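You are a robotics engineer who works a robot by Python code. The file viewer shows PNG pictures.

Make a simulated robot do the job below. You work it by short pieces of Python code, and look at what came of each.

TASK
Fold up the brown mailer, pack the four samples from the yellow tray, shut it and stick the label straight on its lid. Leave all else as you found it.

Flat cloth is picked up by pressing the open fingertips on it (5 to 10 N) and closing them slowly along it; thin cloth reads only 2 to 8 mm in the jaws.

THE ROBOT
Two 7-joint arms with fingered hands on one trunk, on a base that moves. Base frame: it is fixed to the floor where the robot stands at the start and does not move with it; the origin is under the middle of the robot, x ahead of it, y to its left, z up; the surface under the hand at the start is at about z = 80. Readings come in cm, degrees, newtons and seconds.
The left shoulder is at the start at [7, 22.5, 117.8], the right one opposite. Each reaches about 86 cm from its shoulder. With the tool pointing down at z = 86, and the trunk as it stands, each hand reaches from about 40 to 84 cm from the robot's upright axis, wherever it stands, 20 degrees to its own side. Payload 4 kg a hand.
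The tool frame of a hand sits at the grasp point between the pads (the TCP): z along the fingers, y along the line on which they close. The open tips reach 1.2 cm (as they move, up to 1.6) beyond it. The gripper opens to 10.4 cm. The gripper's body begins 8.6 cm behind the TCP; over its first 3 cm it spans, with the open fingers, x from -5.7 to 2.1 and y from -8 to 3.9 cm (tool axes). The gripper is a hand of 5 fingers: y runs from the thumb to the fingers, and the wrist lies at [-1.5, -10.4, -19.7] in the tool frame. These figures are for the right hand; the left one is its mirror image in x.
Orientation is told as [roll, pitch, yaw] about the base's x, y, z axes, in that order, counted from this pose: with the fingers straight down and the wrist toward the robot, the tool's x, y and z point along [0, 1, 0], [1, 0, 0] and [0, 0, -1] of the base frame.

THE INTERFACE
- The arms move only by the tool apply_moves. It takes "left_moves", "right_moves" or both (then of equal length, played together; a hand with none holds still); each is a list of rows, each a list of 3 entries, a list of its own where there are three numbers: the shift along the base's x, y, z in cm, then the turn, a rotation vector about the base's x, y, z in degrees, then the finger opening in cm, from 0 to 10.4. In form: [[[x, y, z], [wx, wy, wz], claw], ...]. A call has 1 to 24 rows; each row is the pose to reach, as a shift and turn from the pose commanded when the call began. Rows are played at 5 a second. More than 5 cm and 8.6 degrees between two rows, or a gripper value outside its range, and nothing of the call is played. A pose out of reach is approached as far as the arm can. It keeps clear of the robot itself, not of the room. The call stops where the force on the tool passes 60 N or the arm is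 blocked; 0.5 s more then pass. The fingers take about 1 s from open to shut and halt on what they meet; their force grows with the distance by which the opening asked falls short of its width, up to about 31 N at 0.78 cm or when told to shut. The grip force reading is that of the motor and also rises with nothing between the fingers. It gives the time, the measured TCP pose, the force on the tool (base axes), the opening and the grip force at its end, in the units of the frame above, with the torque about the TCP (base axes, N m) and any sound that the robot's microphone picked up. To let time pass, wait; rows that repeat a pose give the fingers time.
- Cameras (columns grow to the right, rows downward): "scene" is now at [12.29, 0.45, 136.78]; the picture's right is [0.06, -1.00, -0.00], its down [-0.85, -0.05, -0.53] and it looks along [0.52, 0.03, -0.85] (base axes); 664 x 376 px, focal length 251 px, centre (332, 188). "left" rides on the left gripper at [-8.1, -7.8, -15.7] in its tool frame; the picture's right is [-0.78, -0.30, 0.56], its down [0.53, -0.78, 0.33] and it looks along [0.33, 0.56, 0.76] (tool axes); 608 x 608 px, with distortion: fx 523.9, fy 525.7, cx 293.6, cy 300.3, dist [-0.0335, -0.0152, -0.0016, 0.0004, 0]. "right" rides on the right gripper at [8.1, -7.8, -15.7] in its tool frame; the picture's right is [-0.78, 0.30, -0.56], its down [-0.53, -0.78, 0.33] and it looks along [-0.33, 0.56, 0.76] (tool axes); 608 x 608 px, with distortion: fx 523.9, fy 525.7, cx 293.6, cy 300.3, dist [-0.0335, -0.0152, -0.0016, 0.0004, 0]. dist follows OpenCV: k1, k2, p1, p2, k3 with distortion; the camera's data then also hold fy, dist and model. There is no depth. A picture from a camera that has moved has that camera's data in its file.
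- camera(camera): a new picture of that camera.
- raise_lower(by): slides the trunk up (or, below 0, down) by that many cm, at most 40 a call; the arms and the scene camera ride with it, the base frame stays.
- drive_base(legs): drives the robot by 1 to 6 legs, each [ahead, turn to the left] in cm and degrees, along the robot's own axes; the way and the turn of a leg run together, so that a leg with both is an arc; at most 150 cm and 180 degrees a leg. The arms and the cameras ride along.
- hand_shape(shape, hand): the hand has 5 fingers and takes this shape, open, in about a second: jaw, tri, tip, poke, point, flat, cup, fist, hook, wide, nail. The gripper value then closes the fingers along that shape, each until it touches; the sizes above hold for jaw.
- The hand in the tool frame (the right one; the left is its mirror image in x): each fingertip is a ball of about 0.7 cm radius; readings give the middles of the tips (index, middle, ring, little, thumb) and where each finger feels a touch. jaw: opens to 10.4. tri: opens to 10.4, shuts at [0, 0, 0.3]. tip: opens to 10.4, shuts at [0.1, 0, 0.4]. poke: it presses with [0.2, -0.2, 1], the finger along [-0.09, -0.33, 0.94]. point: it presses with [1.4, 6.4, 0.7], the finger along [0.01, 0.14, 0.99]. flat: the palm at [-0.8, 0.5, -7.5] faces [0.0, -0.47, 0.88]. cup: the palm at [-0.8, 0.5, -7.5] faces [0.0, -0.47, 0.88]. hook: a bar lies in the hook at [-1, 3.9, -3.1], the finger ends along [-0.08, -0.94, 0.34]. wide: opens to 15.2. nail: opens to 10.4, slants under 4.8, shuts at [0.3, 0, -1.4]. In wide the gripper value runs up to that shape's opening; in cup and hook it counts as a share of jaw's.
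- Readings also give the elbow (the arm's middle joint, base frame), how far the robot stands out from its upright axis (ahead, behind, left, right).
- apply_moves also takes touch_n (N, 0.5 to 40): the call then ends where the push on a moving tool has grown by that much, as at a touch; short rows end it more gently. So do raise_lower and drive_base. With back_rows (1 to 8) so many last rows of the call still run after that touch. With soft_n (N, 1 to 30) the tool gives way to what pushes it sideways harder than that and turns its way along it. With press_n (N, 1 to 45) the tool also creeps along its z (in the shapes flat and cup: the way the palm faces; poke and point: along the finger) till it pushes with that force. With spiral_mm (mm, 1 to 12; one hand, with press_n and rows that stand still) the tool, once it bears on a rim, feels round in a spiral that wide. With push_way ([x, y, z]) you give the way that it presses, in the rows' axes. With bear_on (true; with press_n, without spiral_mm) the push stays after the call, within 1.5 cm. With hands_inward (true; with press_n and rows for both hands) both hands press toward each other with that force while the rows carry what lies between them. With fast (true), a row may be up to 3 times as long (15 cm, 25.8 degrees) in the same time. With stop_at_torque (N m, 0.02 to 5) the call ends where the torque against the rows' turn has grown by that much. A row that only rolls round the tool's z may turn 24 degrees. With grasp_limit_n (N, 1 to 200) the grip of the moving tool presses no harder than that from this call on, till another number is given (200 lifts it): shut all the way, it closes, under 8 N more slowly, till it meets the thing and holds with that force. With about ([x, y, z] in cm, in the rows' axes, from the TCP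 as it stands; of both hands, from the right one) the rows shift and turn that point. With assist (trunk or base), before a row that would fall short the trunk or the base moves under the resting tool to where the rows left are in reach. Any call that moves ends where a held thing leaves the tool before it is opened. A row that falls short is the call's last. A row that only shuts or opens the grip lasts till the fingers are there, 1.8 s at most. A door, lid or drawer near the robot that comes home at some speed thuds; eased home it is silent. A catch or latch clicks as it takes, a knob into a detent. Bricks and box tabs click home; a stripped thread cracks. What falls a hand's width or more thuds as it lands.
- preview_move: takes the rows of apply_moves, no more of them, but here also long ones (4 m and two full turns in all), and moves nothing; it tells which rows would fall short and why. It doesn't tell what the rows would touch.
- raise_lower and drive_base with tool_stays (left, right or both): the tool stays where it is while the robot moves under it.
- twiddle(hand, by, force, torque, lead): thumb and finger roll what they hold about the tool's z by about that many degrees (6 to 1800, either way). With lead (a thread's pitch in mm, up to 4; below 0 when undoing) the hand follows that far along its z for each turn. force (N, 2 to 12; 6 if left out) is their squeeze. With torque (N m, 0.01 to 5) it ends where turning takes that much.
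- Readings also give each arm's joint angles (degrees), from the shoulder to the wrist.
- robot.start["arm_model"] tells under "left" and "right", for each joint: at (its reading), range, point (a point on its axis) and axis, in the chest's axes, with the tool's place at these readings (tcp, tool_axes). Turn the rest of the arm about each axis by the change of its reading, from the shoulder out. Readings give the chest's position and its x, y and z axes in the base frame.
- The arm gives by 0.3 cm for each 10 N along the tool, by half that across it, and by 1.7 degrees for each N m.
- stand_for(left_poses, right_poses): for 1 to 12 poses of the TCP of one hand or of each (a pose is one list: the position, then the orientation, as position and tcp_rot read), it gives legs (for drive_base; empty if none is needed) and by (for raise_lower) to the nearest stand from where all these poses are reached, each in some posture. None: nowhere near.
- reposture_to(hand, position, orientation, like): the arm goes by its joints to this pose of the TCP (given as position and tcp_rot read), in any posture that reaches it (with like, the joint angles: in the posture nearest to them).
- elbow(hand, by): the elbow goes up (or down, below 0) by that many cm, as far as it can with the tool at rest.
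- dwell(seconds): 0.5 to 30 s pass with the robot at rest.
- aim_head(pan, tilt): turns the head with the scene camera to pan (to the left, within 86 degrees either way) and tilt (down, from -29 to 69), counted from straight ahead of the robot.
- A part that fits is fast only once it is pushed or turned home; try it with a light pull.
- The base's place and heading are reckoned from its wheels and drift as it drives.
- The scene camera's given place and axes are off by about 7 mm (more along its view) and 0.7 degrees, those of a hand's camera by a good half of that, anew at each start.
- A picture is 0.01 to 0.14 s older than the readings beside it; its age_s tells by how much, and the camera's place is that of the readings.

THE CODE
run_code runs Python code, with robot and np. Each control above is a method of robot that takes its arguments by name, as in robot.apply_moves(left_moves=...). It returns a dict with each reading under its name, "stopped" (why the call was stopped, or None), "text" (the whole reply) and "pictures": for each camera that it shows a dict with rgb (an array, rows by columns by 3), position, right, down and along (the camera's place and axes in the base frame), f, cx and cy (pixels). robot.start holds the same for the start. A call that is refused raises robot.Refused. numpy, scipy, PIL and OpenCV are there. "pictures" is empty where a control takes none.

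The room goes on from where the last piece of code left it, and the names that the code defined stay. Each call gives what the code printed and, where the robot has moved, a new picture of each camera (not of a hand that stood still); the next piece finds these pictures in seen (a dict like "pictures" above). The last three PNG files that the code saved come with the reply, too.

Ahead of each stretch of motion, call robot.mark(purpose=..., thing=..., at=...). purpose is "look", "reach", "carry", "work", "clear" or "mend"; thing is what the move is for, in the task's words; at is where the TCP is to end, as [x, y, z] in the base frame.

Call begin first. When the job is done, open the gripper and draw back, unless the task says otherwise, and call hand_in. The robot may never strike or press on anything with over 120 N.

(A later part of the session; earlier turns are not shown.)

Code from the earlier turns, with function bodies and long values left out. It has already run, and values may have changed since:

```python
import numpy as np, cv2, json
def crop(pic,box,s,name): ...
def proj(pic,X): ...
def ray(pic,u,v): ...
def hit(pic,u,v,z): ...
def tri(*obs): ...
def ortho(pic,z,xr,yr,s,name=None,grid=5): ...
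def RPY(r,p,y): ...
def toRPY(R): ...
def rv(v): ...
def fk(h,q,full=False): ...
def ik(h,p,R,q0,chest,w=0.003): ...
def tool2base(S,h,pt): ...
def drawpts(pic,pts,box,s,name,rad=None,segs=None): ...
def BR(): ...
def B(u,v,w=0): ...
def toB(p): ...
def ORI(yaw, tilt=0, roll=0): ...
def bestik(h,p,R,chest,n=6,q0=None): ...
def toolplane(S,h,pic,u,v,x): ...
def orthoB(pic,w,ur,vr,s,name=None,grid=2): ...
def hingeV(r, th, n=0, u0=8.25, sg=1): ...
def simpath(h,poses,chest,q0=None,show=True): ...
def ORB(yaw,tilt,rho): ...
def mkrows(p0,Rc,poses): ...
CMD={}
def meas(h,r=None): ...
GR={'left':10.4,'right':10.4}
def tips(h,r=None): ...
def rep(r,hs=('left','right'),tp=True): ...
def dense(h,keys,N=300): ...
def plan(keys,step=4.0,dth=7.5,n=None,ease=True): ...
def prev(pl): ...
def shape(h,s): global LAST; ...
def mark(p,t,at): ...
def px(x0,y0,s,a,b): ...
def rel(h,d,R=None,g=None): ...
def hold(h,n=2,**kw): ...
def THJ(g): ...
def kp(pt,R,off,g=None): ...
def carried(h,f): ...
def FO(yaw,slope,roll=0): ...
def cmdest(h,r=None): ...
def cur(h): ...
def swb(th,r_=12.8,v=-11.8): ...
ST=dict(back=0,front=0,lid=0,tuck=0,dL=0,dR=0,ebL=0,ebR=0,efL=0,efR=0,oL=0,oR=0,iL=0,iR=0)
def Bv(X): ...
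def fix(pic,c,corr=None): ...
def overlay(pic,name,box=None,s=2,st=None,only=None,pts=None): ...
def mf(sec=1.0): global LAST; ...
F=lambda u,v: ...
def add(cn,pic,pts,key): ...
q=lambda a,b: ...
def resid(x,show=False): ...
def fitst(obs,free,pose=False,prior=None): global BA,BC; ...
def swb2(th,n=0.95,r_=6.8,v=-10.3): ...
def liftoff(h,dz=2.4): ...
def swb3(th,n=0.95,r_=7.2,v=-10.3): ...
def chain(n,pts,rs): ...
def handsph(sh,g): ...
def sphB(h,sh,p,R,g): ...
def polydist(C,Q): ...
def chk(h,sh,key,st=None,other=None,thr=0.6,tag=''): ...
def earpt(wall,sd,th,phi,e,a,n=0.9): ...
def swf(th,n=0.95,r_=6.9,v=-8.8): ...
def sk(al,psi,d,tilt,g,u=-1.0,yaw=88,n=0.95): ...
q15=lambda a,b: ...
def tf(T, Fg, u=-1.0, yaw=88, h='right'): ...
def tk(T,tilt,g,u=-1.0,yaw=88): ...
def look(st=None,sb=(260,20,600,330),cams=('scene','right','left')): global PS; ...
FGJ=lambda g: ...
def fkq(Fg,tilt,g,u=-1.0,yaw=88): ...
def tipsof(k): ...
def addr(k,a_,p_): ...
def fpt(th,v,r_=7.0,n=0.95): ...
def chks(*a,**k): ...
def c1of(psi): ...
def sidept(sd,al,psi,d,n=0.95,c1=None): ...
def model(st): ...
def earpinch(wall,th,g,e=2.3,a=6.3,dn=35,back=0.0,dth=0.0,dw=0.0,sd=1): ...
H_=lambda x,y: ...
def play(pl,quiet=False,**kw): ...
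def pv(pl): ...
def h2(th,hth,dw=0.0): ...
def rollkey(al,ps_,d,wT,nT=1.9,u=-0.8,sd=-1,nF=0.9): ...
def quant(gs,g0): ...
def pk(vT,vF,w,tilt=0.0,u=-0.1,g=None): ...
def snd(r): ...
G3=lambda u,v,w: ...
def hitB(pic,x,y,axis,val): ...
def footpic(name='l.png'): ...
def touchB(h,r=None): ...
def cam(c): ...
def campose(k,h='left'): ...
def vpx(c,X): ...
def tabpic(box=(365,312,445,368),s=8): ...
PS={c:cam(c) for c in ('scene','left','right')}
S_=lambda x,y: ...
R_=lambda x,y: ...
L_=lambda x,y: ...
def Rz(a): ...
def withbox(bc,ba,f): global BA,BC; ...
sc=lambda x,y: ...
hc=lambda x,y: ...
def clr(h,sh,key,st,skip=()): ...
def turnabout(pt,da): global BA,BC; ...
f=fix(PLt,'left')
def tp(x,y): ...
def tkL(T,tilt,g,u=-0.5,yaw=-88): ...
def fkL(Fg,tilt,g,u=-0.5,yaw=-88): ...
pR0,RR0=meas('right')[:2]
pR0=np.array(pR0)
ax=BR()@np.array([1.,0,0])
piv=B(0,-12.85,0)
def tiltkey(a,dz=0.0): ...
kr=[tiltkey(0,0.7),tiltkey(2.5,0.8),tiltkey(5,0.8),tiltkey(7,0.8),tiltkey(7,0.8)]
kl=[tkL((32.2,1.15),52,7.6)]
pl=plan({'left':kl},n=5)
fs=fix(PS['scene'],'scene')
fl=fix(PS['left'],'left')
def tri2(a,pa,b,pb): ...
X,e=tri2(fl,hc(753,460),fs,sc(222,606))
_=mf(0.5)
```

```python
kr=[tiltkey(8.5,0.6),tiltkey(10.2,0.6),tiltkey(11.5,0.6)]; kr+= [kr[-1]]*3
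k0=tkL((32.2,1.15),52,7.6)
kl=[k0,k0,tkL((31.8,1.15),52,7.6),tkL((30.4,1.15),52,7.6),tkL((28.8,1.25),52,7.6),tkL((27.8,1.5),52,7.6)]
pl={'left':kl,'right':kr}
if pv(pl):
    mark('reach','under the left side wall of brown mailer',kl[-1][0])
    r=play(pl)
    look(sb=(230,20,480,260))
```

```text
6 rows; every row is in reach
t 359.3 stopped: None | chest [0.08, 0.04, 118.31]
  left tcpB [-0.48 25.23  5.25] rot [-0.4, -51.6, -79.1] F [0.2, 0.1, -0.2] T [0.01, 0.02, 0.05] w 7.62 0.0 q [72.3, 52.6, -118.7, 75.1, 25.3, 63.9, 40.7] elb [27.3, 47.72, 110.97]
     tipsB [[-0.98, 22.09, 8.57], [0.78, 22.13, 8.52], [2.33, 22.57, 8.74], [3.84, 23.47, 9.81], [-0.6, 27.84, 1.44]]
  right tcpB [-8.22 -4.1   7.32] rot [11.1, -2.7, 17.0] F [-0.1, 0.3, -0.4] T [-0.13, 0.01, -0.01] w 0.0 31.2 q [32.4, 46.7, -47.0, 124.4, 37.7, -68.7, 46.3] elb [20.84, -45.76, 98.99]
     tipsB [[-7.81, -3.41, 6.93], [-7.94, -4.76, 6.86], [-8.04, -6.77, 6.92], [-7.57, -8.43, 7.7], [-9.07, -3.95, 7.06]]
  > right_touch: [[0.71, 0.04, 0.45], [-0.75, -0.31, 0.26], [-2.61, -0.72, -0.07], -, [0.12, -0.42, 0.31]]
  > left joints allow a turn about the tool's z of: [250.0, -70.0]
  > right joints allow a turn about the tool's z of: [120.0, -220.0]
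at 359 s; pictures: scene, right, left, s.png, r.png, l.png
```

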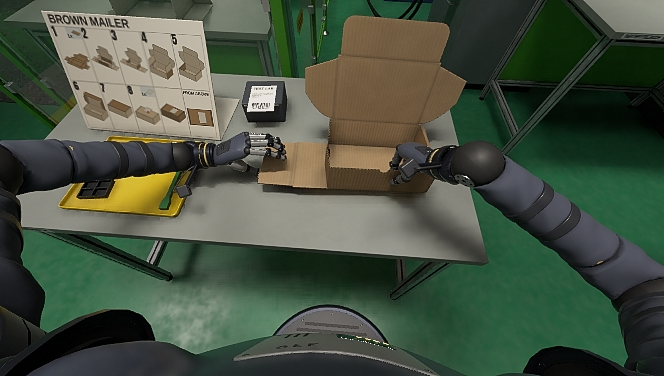

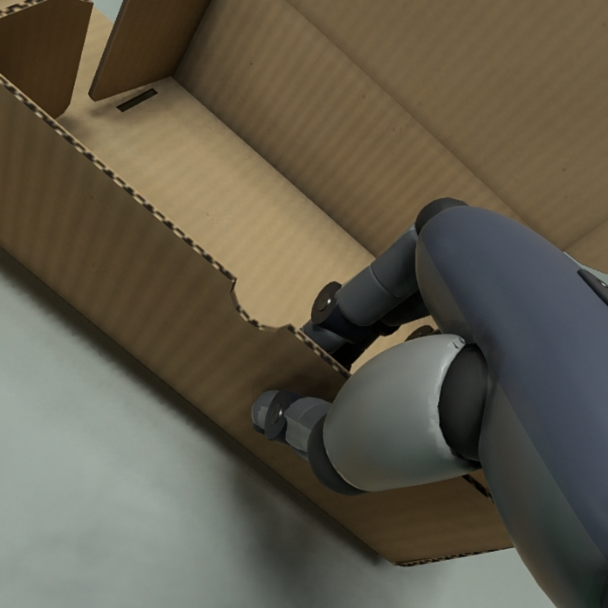

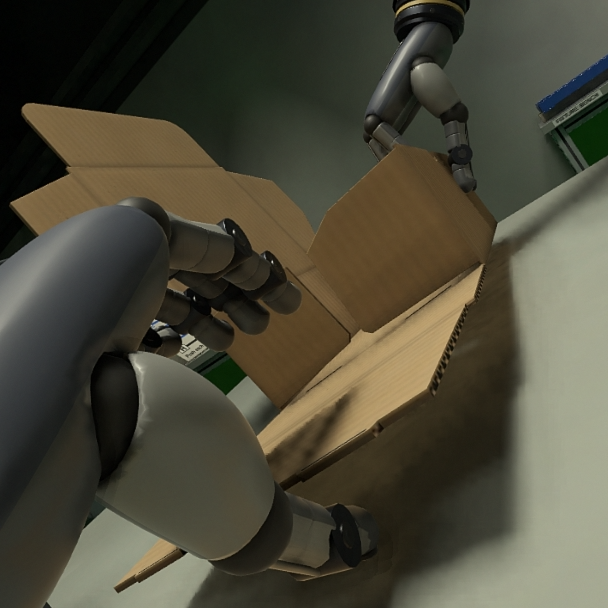

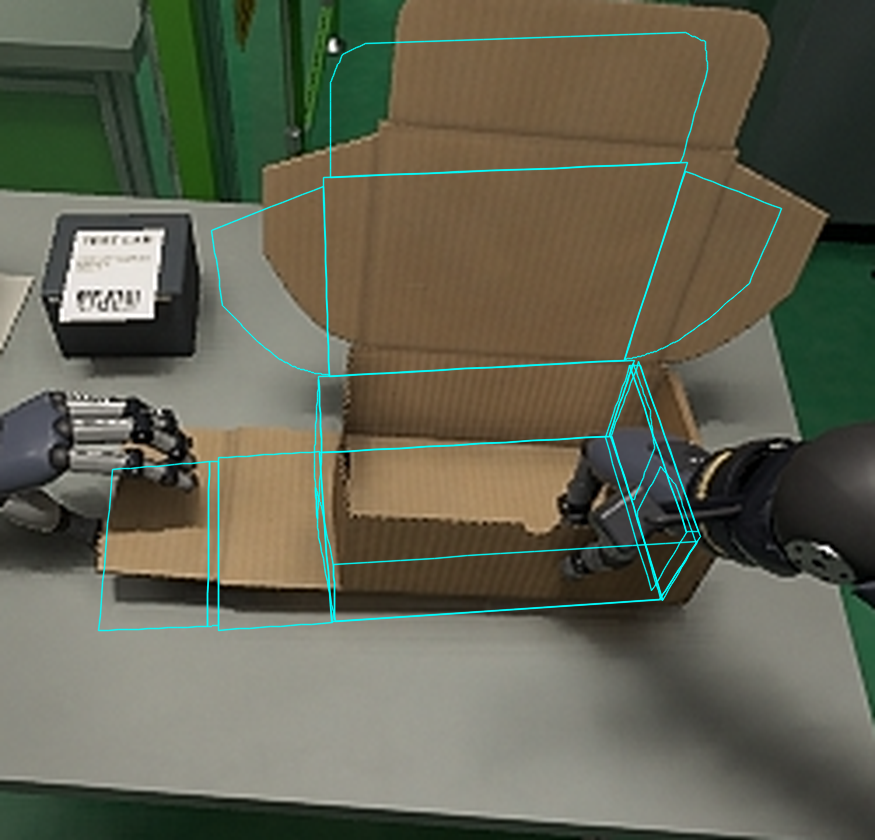

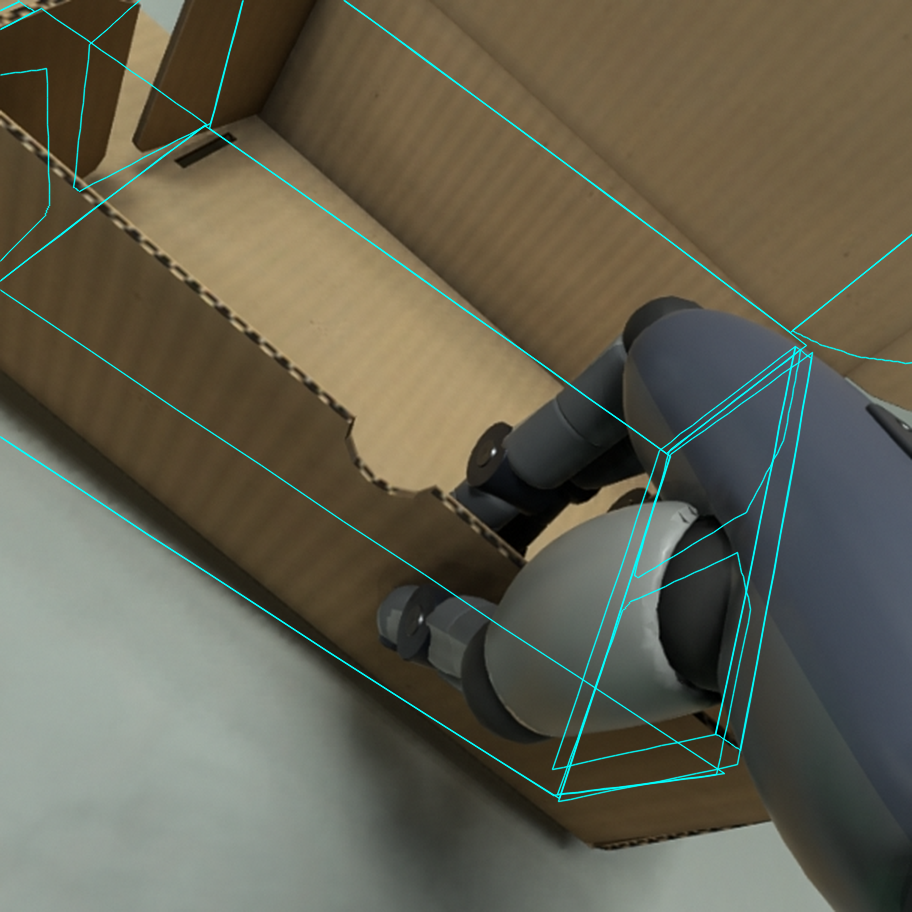

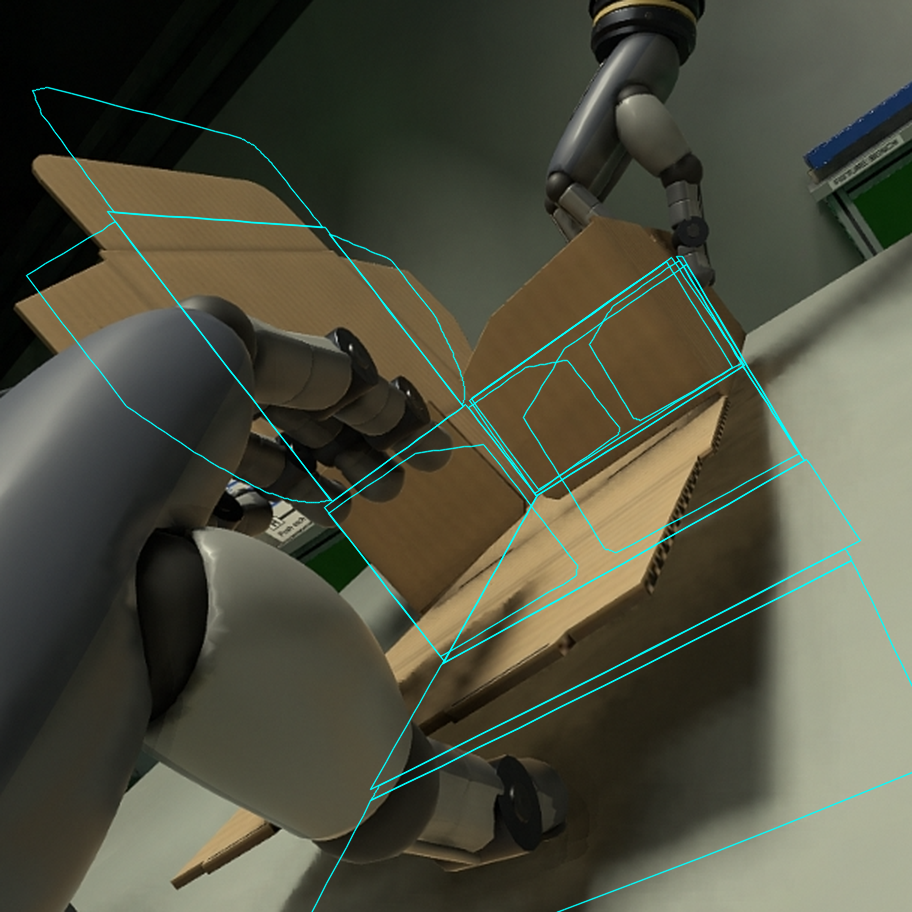

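```python
kr=[tiltkey(a,dz) for a,dz in ((10,0.55),(7,0.45),(4,0.35),(1.5,0.3),(0,0.2))]
kl=[tkL(T,52,7.6) for T in ((27.5,1.7),(27.1,2.1),(26.7,2.6),(26.4,3.1),(26.2,3.5))]
pl={'left':kl,'right':kr}
if pv(pl):
    mark('work','set brown mailer flat and hold it down',kr[-1][0])
    r=play(pl)
    p,R=cur('right')
    r=play({'right':[(p,R,0.0)]*5},press_n=24,bear_on=True)
    look(dict(oL=22,iL=8),sb=(230,20,480,260))
```

```text
5 rows; every row is in reach
t 360.6 stopped: None | chest [-0.05, 0.06, 118.68]
  left tcpB [-0.46 23.69  7.36] rot [-0.3, -51.6, -79.1] F [0.6, 2.0, 0.7] T [0.0, -0.01, -0.05] w 7.55 0.1 q [74.8, 52.9, -118.9, 78.8, 25.7, 60.6, 41.4] elb [27.36, 48.02, 112.15]
     tipsB [[-0.96, 20.55, 10.68], [0.8, 20.59, 10.63], [2.35, 21.03, 10.85], [3.86, 21.94, 11.92], [-0.58, 26.3, 3.55]]
  right tcpB [-8.28 -2.9   5.15] rot [0.0, -1.1, 17.0] F [0.2, -1.0, 2.0] T [0.05, -0.09, -0.03] w 0.0 30.9 q [34.6, 39.7, -54.3, 123.1, 25.0, -78.9, 46.6] elb [22.86, -42.4, 97.57]
     tipsB [[-7.98, -2.27, 4.66], [-8.01, -3.64, 4.82], [-8.12, -5.59, 5.28], [-7.66, -7.07, 6.36], [-9.13, -2.8, 4.86]]
  > left_touch: [-, -, -, -, [-0.18, -4.03, -3.08]]
  > right_touch: [[0.76, 0.12, 0.5], [-0.71, -0.25, 0.29], [-2.59, -0.71, -0.03], -, [0.1, -0.35, 0.27]]
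  > left joints allow a turn about the tool's z of: [250.0, -60.0]
  > right joints allow a turn about the tool's z of: [50.0, -220.0]
t 361.8 stopped: None | chest [-0.17, -0.1, 118.68]
  right tcpB [-8.13 -2.97  4.94] rot [0.0, -1.9, 17.2] F [-0.7, -4.3, 25.0] T [0.06, 0.03, 0.01] w 0.0 30.9 q [34.1, 39.8, -54.3, 122.8, 24.3, -77.8, 46.5] elb [22.7, -42.58, 97.27]
     tipsB [[-7.85, -2.23, 4.6], [-7.93, -3.7, 4.64], [-7.96, -5.55, 4.95], [-7.51, -7.15, 6.15], [-8.98, -2.88, 4.7]]
  > left_mean force: [0.37, 1.28, -0.4]
  > left_touch: [-, -, -, -, [-0.19, -3.87, -3.07]]
  > right_mean force: [-0.47, -3.68, 17.33]
  > right_still pressing with: 24
  > right_touch: [[0.81, 0.15, 0.38], [-0.67, -0.27, 0.31], [-2.45, -0.86, -0.03], -, [0.15, -0.43, 0.21]]
  > right joints allow a turn about the tool's z of: [50.0, -220.0]
at 362 s; pictures: scene, right, left, s.png, r.png, l.png
```

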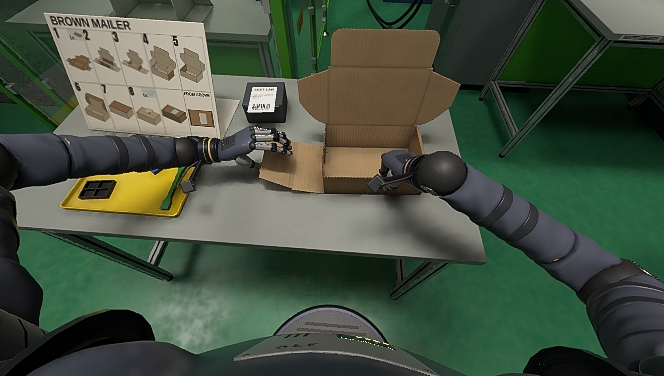

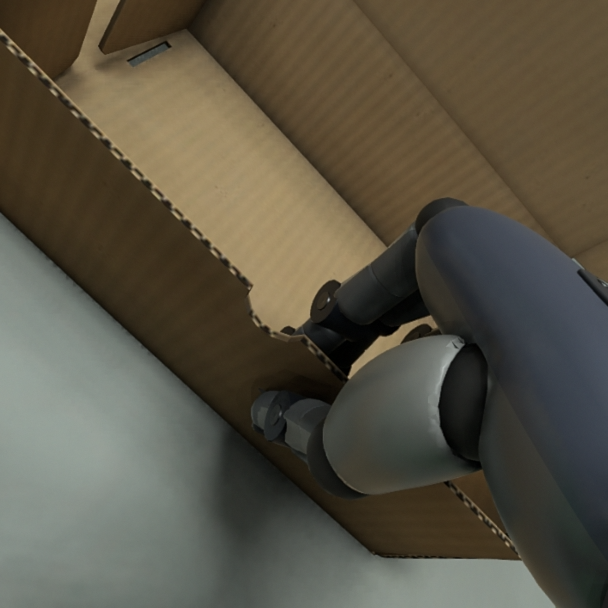

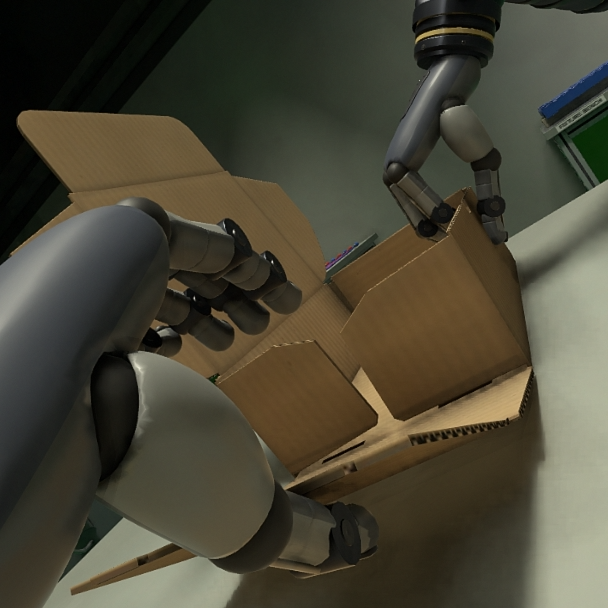

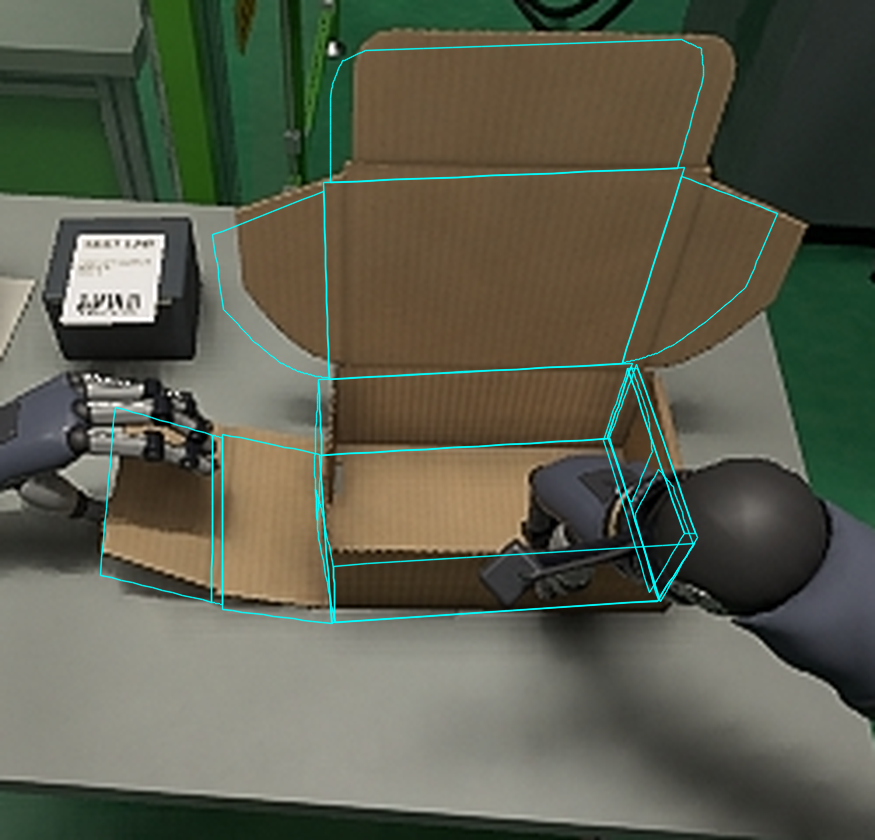

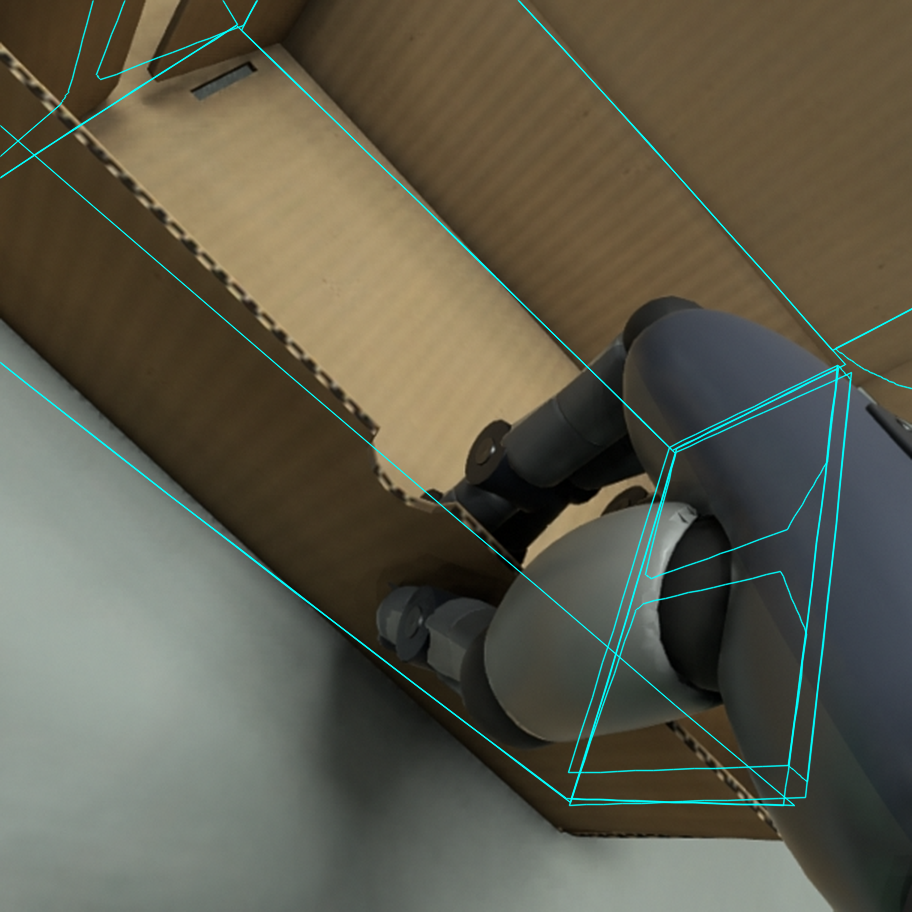

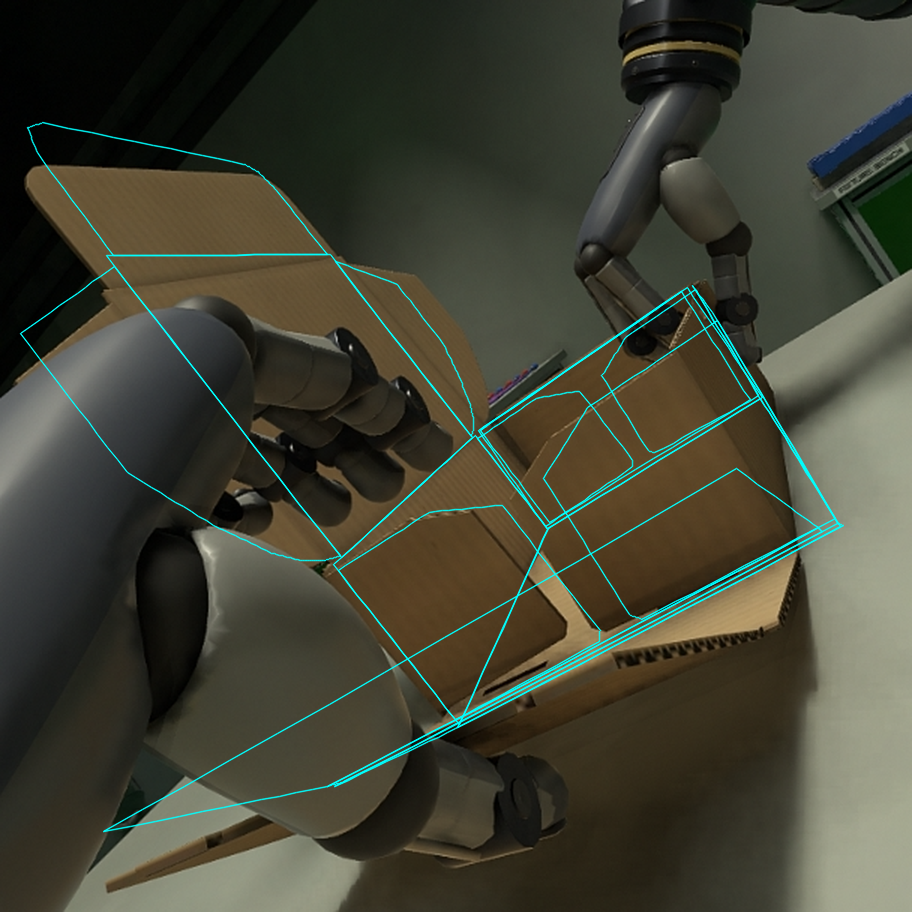

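```python
turnabout((-8.6,-3,0),-5.0)
ST['oL']=14; ST['iL']=18
obs=[('scene',PS['scene'],('iL',2),sc(103,552)),('scene',PS['scene'],('oL',2),sc(221,594)),
('scene',PS['scene'],('dL',6),sc(236,214)),('scene',PS['scene'],('dR',6),sc(808,227)),
('right',PS['right'],F(6.05,12.25),hc(250,61)),('right',PS['right'],F(2.7,12.25),hc(190,91)),
('right',PS['right'],G3(-8.5,-12.8,0),hc(563,832)),
('left',PS['left'],F(6.05,12.25),hc(484,695)),('left',PS['left'],F(2.7,12.25),hc(548,665)),('left',PS['left'],G3(-8.25,12.6,0.24),hc(797,552)),
('left',PS['left'],('iL',2),hc(615,652)),('left',PS['left'],('iL',1),hc(107,884))]
print(model(ST)['oL'].round(1))
fitst(obs,['back','oL','iL'],pose=True)
look(sb=(230,20,480,260))
```

```text
[[ 8.4 12.6  0.2]
 [ 8.4 20.8  2.3]
 [-8.4 20.8  2.3]
 [-8.4 12.6  0.2]]
{'back': np.float64(87.2), 'oL': np.float64(8.1), 'iL': np.float64(26.0)} [55.32 -7.52 80.  ] 3.7 res 2.6 1.14
at 362 s; pictures: s.png, r.png, l.png
```

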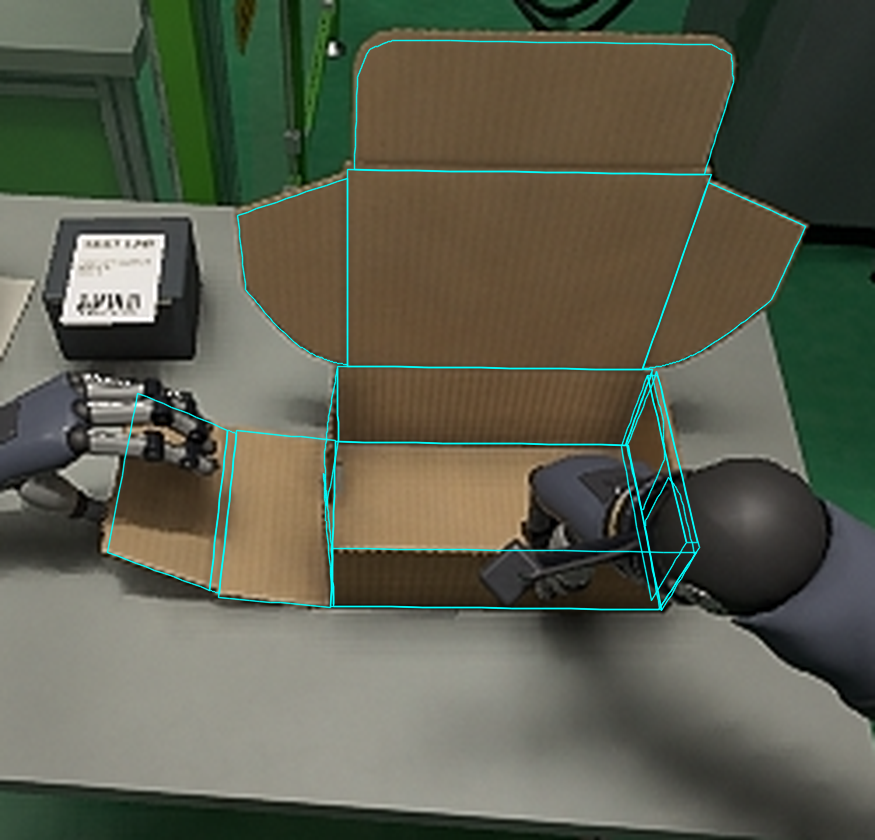

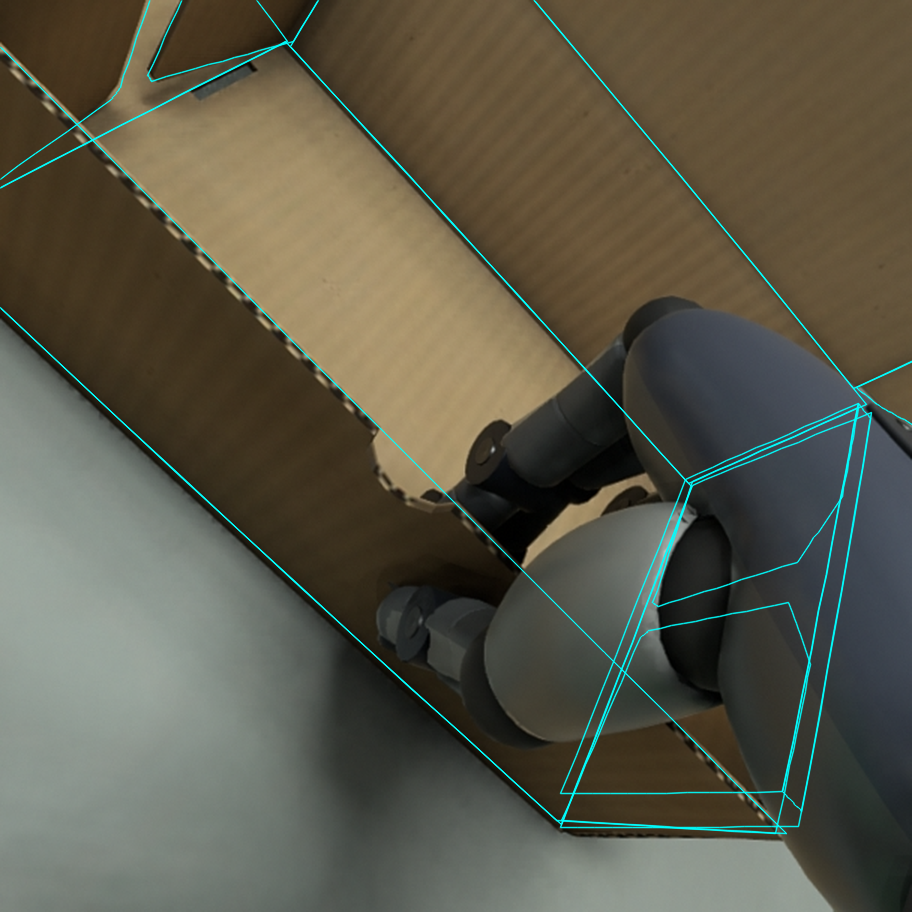

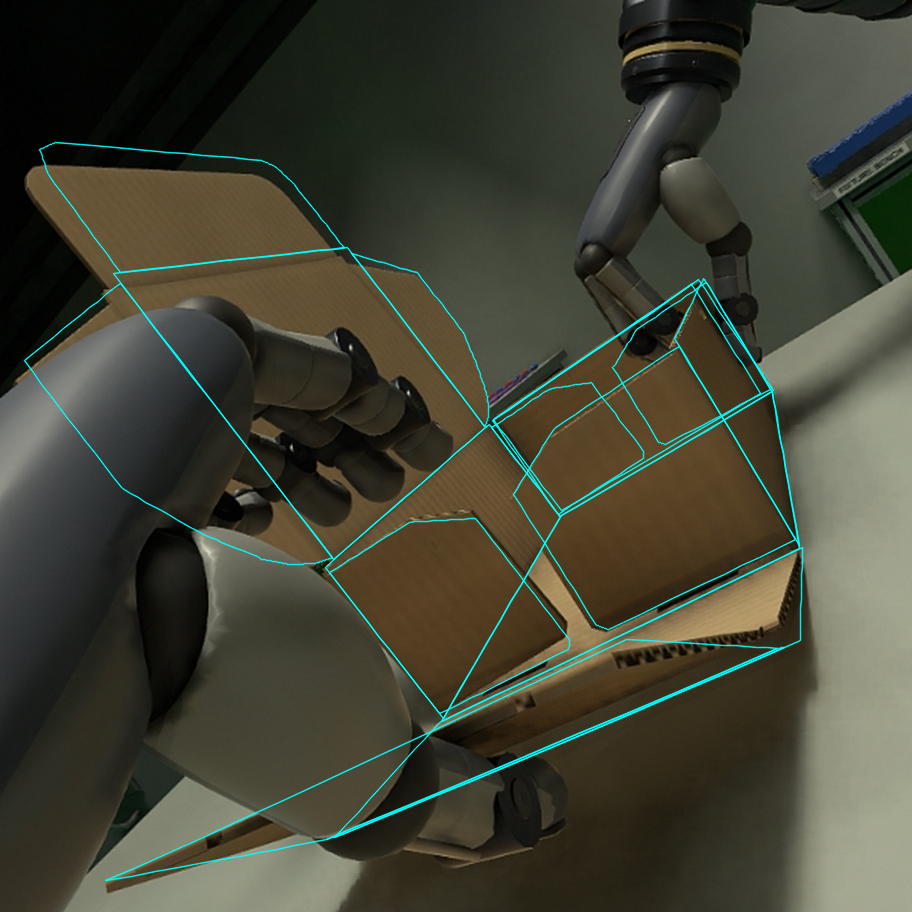

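```python
def skL(al,psi,d,tilt,g,u=0.5,yaw=-86,n=0.95): return tkL(sidept(1,al,psi,d,n),tilt,g,u,yaw)
print(toB(meas('left')[0]), toB(meas('left')[0]+meas('left')[1]@THJ(7.6)))
oth=('jaw',*cur('right'),0)
S=[(25,22,4.9,51,7.0,1.3,-84),(40,22,5.0,50,6.4,0.9,-85),(55,22,5.1,49,5.8,0.5,-86),(68,22,5.2,48,5.2,0.3,-86)]
ks=[skL(a,p_,d,t,g,u,y) for a,p_,d,t,g,u,y in S]
for k,s in zip(ks,S): print(s[:2],tipsof(k),chks('left','jaw',k,dict(oL=s[0],iL=s[1]),other=oth,thr=0.7))
pl=plan({'left':ks},step=2.0)
gs=quant([k[2] for k in pl['left']],GR['left']); pl={'left':[(k[0],k[1],g) for k,g in zip(pl['left'],gs)]}; print(np.round(gs,2))
if pv(pl):
    mark('work','raise left side wall of brown mailer',ks[-1][0])
    r=play(pl)
    look(dict(oL=68,iL=22),sb=(230,20,480,260))
```

```text
[-3.04460187 24.27017578  7.32      ] [-3.35626471 26.83815245  3.65376731]
(25, 22) (array([24.87,  7.3 ]), array([19.57, 13.7 ])) iL/th -0.0; iL/thtip 0.2
(40, 22) (array([22.67, 10.32]), array([17.63, 16.17])) iL/th 0.4; iL/thtip 0.3
(55, 22) (array([19.74, 12.69]), array([14.99, 17.99])) iL/th 0.5; iL/thtip 0.3
(68, 22) (array([16.76, 14.07]), array([12.31, 18.85])) iL/th 0.7; iL/thtip 0.2
[7.6  7.6  7.21 7.21 6.66 6.66 6.05 6.05 5.38 5.38]
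10 rows; every row is in reach
t 365.0 stopped: None | chest [-0.15, -0.01, 118.49]
  left tcpB [ 0.43 14.9  16.72] rot [-0.3, -47.8, -82.6] F [-0.6, 1.7, -0.2] T [0.03, 0.02, 0.0] w 5.24 0.1 q [89.3, 45.0, -119.0, 84.9, 24.4, 47.4, 54.4] elb [31.71, 44.56, 117.34]
     tipsB [[0.0, 12.29, 18.96], [1.73, 12.43, 18.99], [3.3, 12.82, 19.25], [4.9, 13.62, 20.21], [0.25, 16.78, 14.16]]
  > left_touch: [-, -, -, -, [-0.15, -2.69, 0.77]]
  > right_still pressing with: 24
  > right_touch: [[0.8, 0.09, 0.31], [-0.69, -0.32, 0.27], [-2.35, -0.75, -0.11], -, [0.11, -0.39, 0.14]]
  > left joints allow a turn about the tool's z of: [360.0, -50.0]
at 365 s; pictures: scene, left, s.png, r.png, l.png
```

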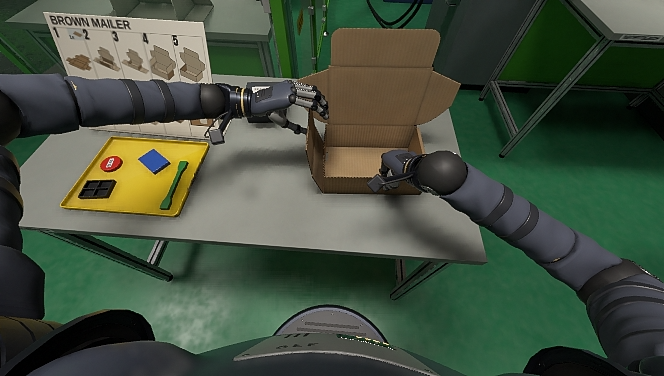

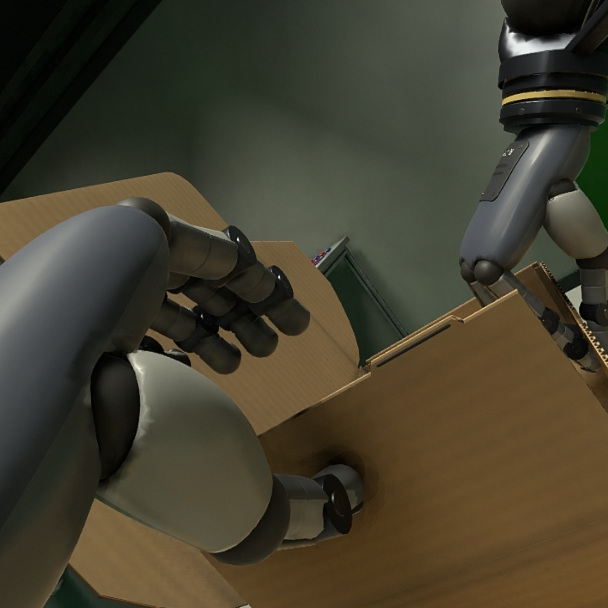

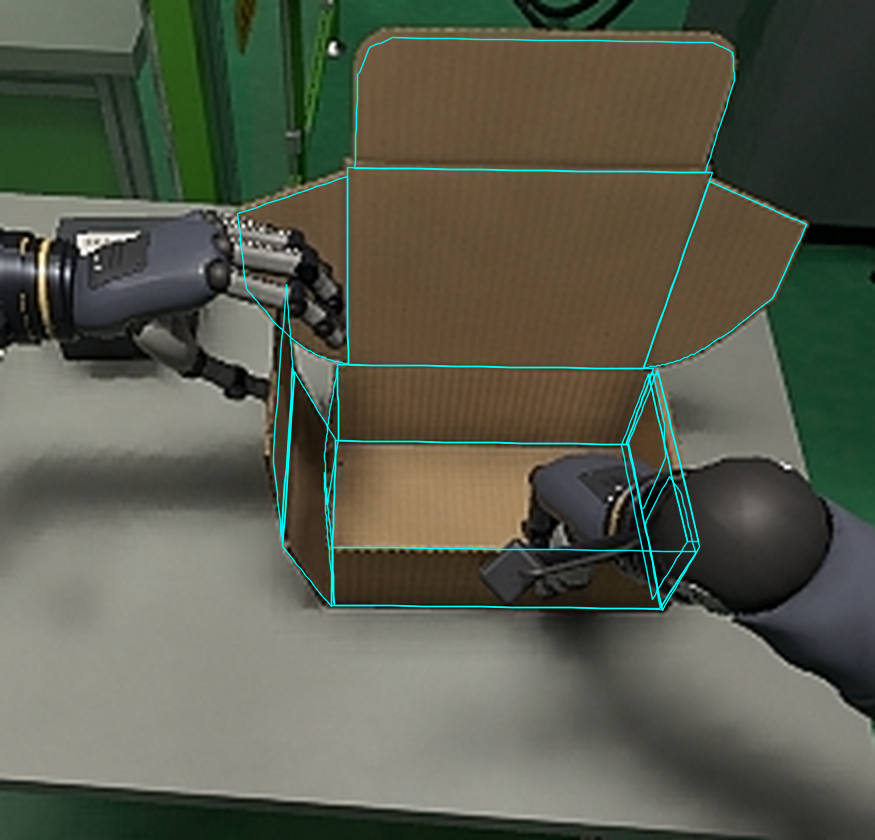

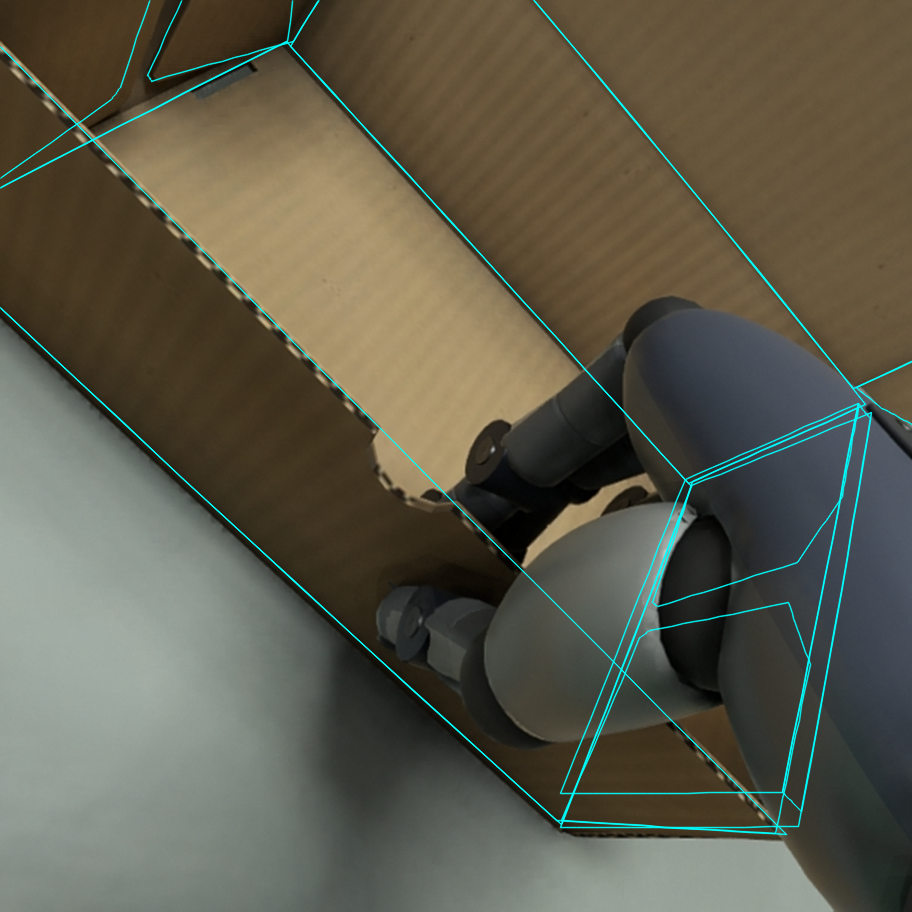

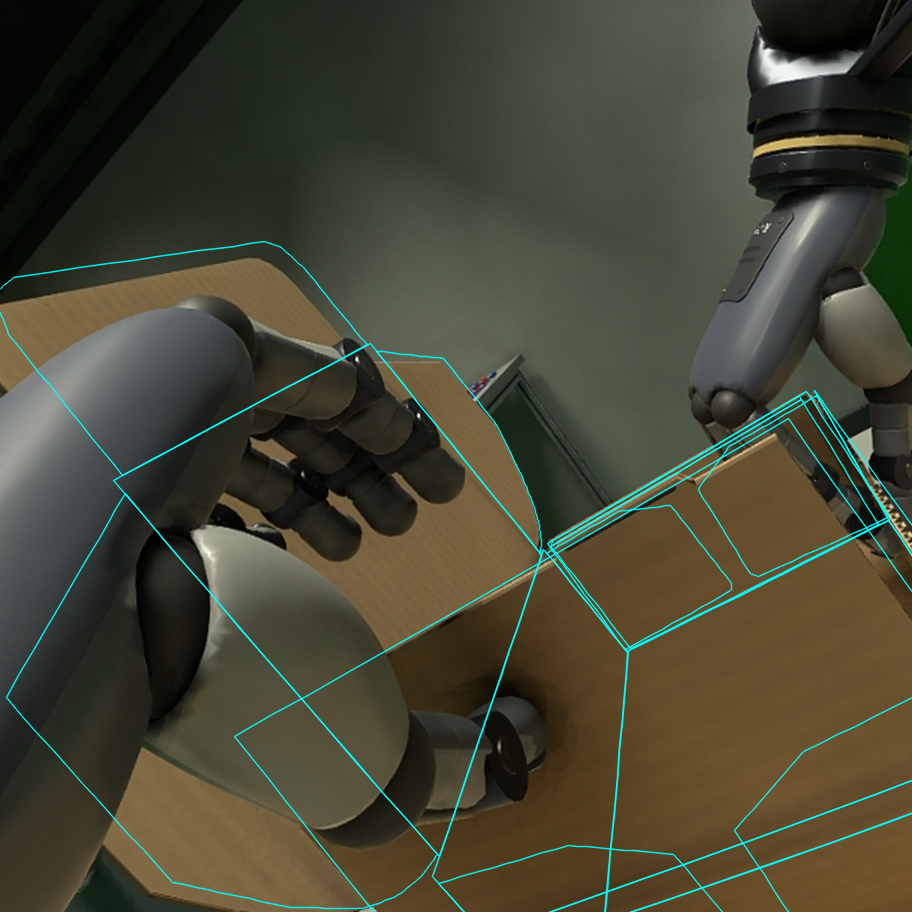

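```python
S=[(80,22,5.2,47,5.0,0.0,-87),(90,25,5.2,46,4.6,-0.3,-88),(91,40,5.2,45,4.6,-0.5,-88),(91,55,5.1,44,4.2,-0.6,-89),(91,68,5.0,42,3.4,-0.7,-90)]
ks=[skL(a,p_,d,t,g,u,y) for a,p_,d,t,g,u,y in S]
for k,s in zip(ks,S): print(s[:2],tipsof(k),chks('left','jaw',k,dict(oL=s[0],iL=s[1],ebL=91,efL=91),other=oth,thr=0.7))
pl=plan({'left':ks},step=1.7)
gs=quant([k[2] for k in pl['left']],GR['left']); pl={'left':[(k[0],k[1],g) for k,g in zip(pl['left'],gs)]}; print(np.round(gs,2))
if pv(pl):
    mark('work','roll left side wall of brown mailer over the ears',ks[-1][0])
    r=play(pl)
    ST.update(oL=91,iL=68,ebL=91,efL=91)
    look(sb=(230,20,480,260))
```

```text
(80, 22) (array([13.79, 14.64]), array([ 9.4 , 19.18])) iL/thtip 0.3
(90, 25) (array([10.97, 14.55]), array([ 6.77, 18.73])) iL/thtip 0.2
(91, 40) (array([ 9.3 , 13.89]), array([ 5.02, 18.  ])) iL/thtip 0.3
(91, 55) (array([ 8.16, 12.87]), array([ 4.1 , 16.62])) iL/thtip 0.2
(91, 68) (array([ 7.44, 11.78]), array([ 3.85, 14.86])) iL/thtip 0.2
[5.38 5.38 4.88 4.88 4.88 4.4  3.8  3.4 ]
8 rows; every row is in reach
t 367.1 stopped: None | chest [-0.21, -0.1, 118.08]
  left tcpB [-0.65  5.89 13.64] rot [0.0, -41.7, -86.8] F [-0.7, 0.0, 2.3] T [0.02, 0.01, 0.0] w 3.07 0.1 q [89.3, 32.0, -120.0, 82.6, 24.6, 39.2, 55.4] elb [35.67, 38.17, 116.61]
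     tipsB [[-1.3, 3.9, 14.95], [0.37, 3.8, 14.88], [2.02, 4.09, 15.32], [3.49, 4.62, 16.37], [-0.63, 7.63, 11.55]]
  > left_touch: [-, -, -, -, [-0.34, -3.07, 1.33]]
  > right_still pressing with: 24
  > right_touch: [[0.81, 0.08, 0.3], [-0.72, -0.34, 0.37], [-2.58, -0.65, -0.17], -, [0.09, -0.39, 0.22]]
  > left joints allow a turn about the tool's z of: [270.0, -210.0]
at 368 s; pictures: scene, left, s.png, r.png, l.png
```

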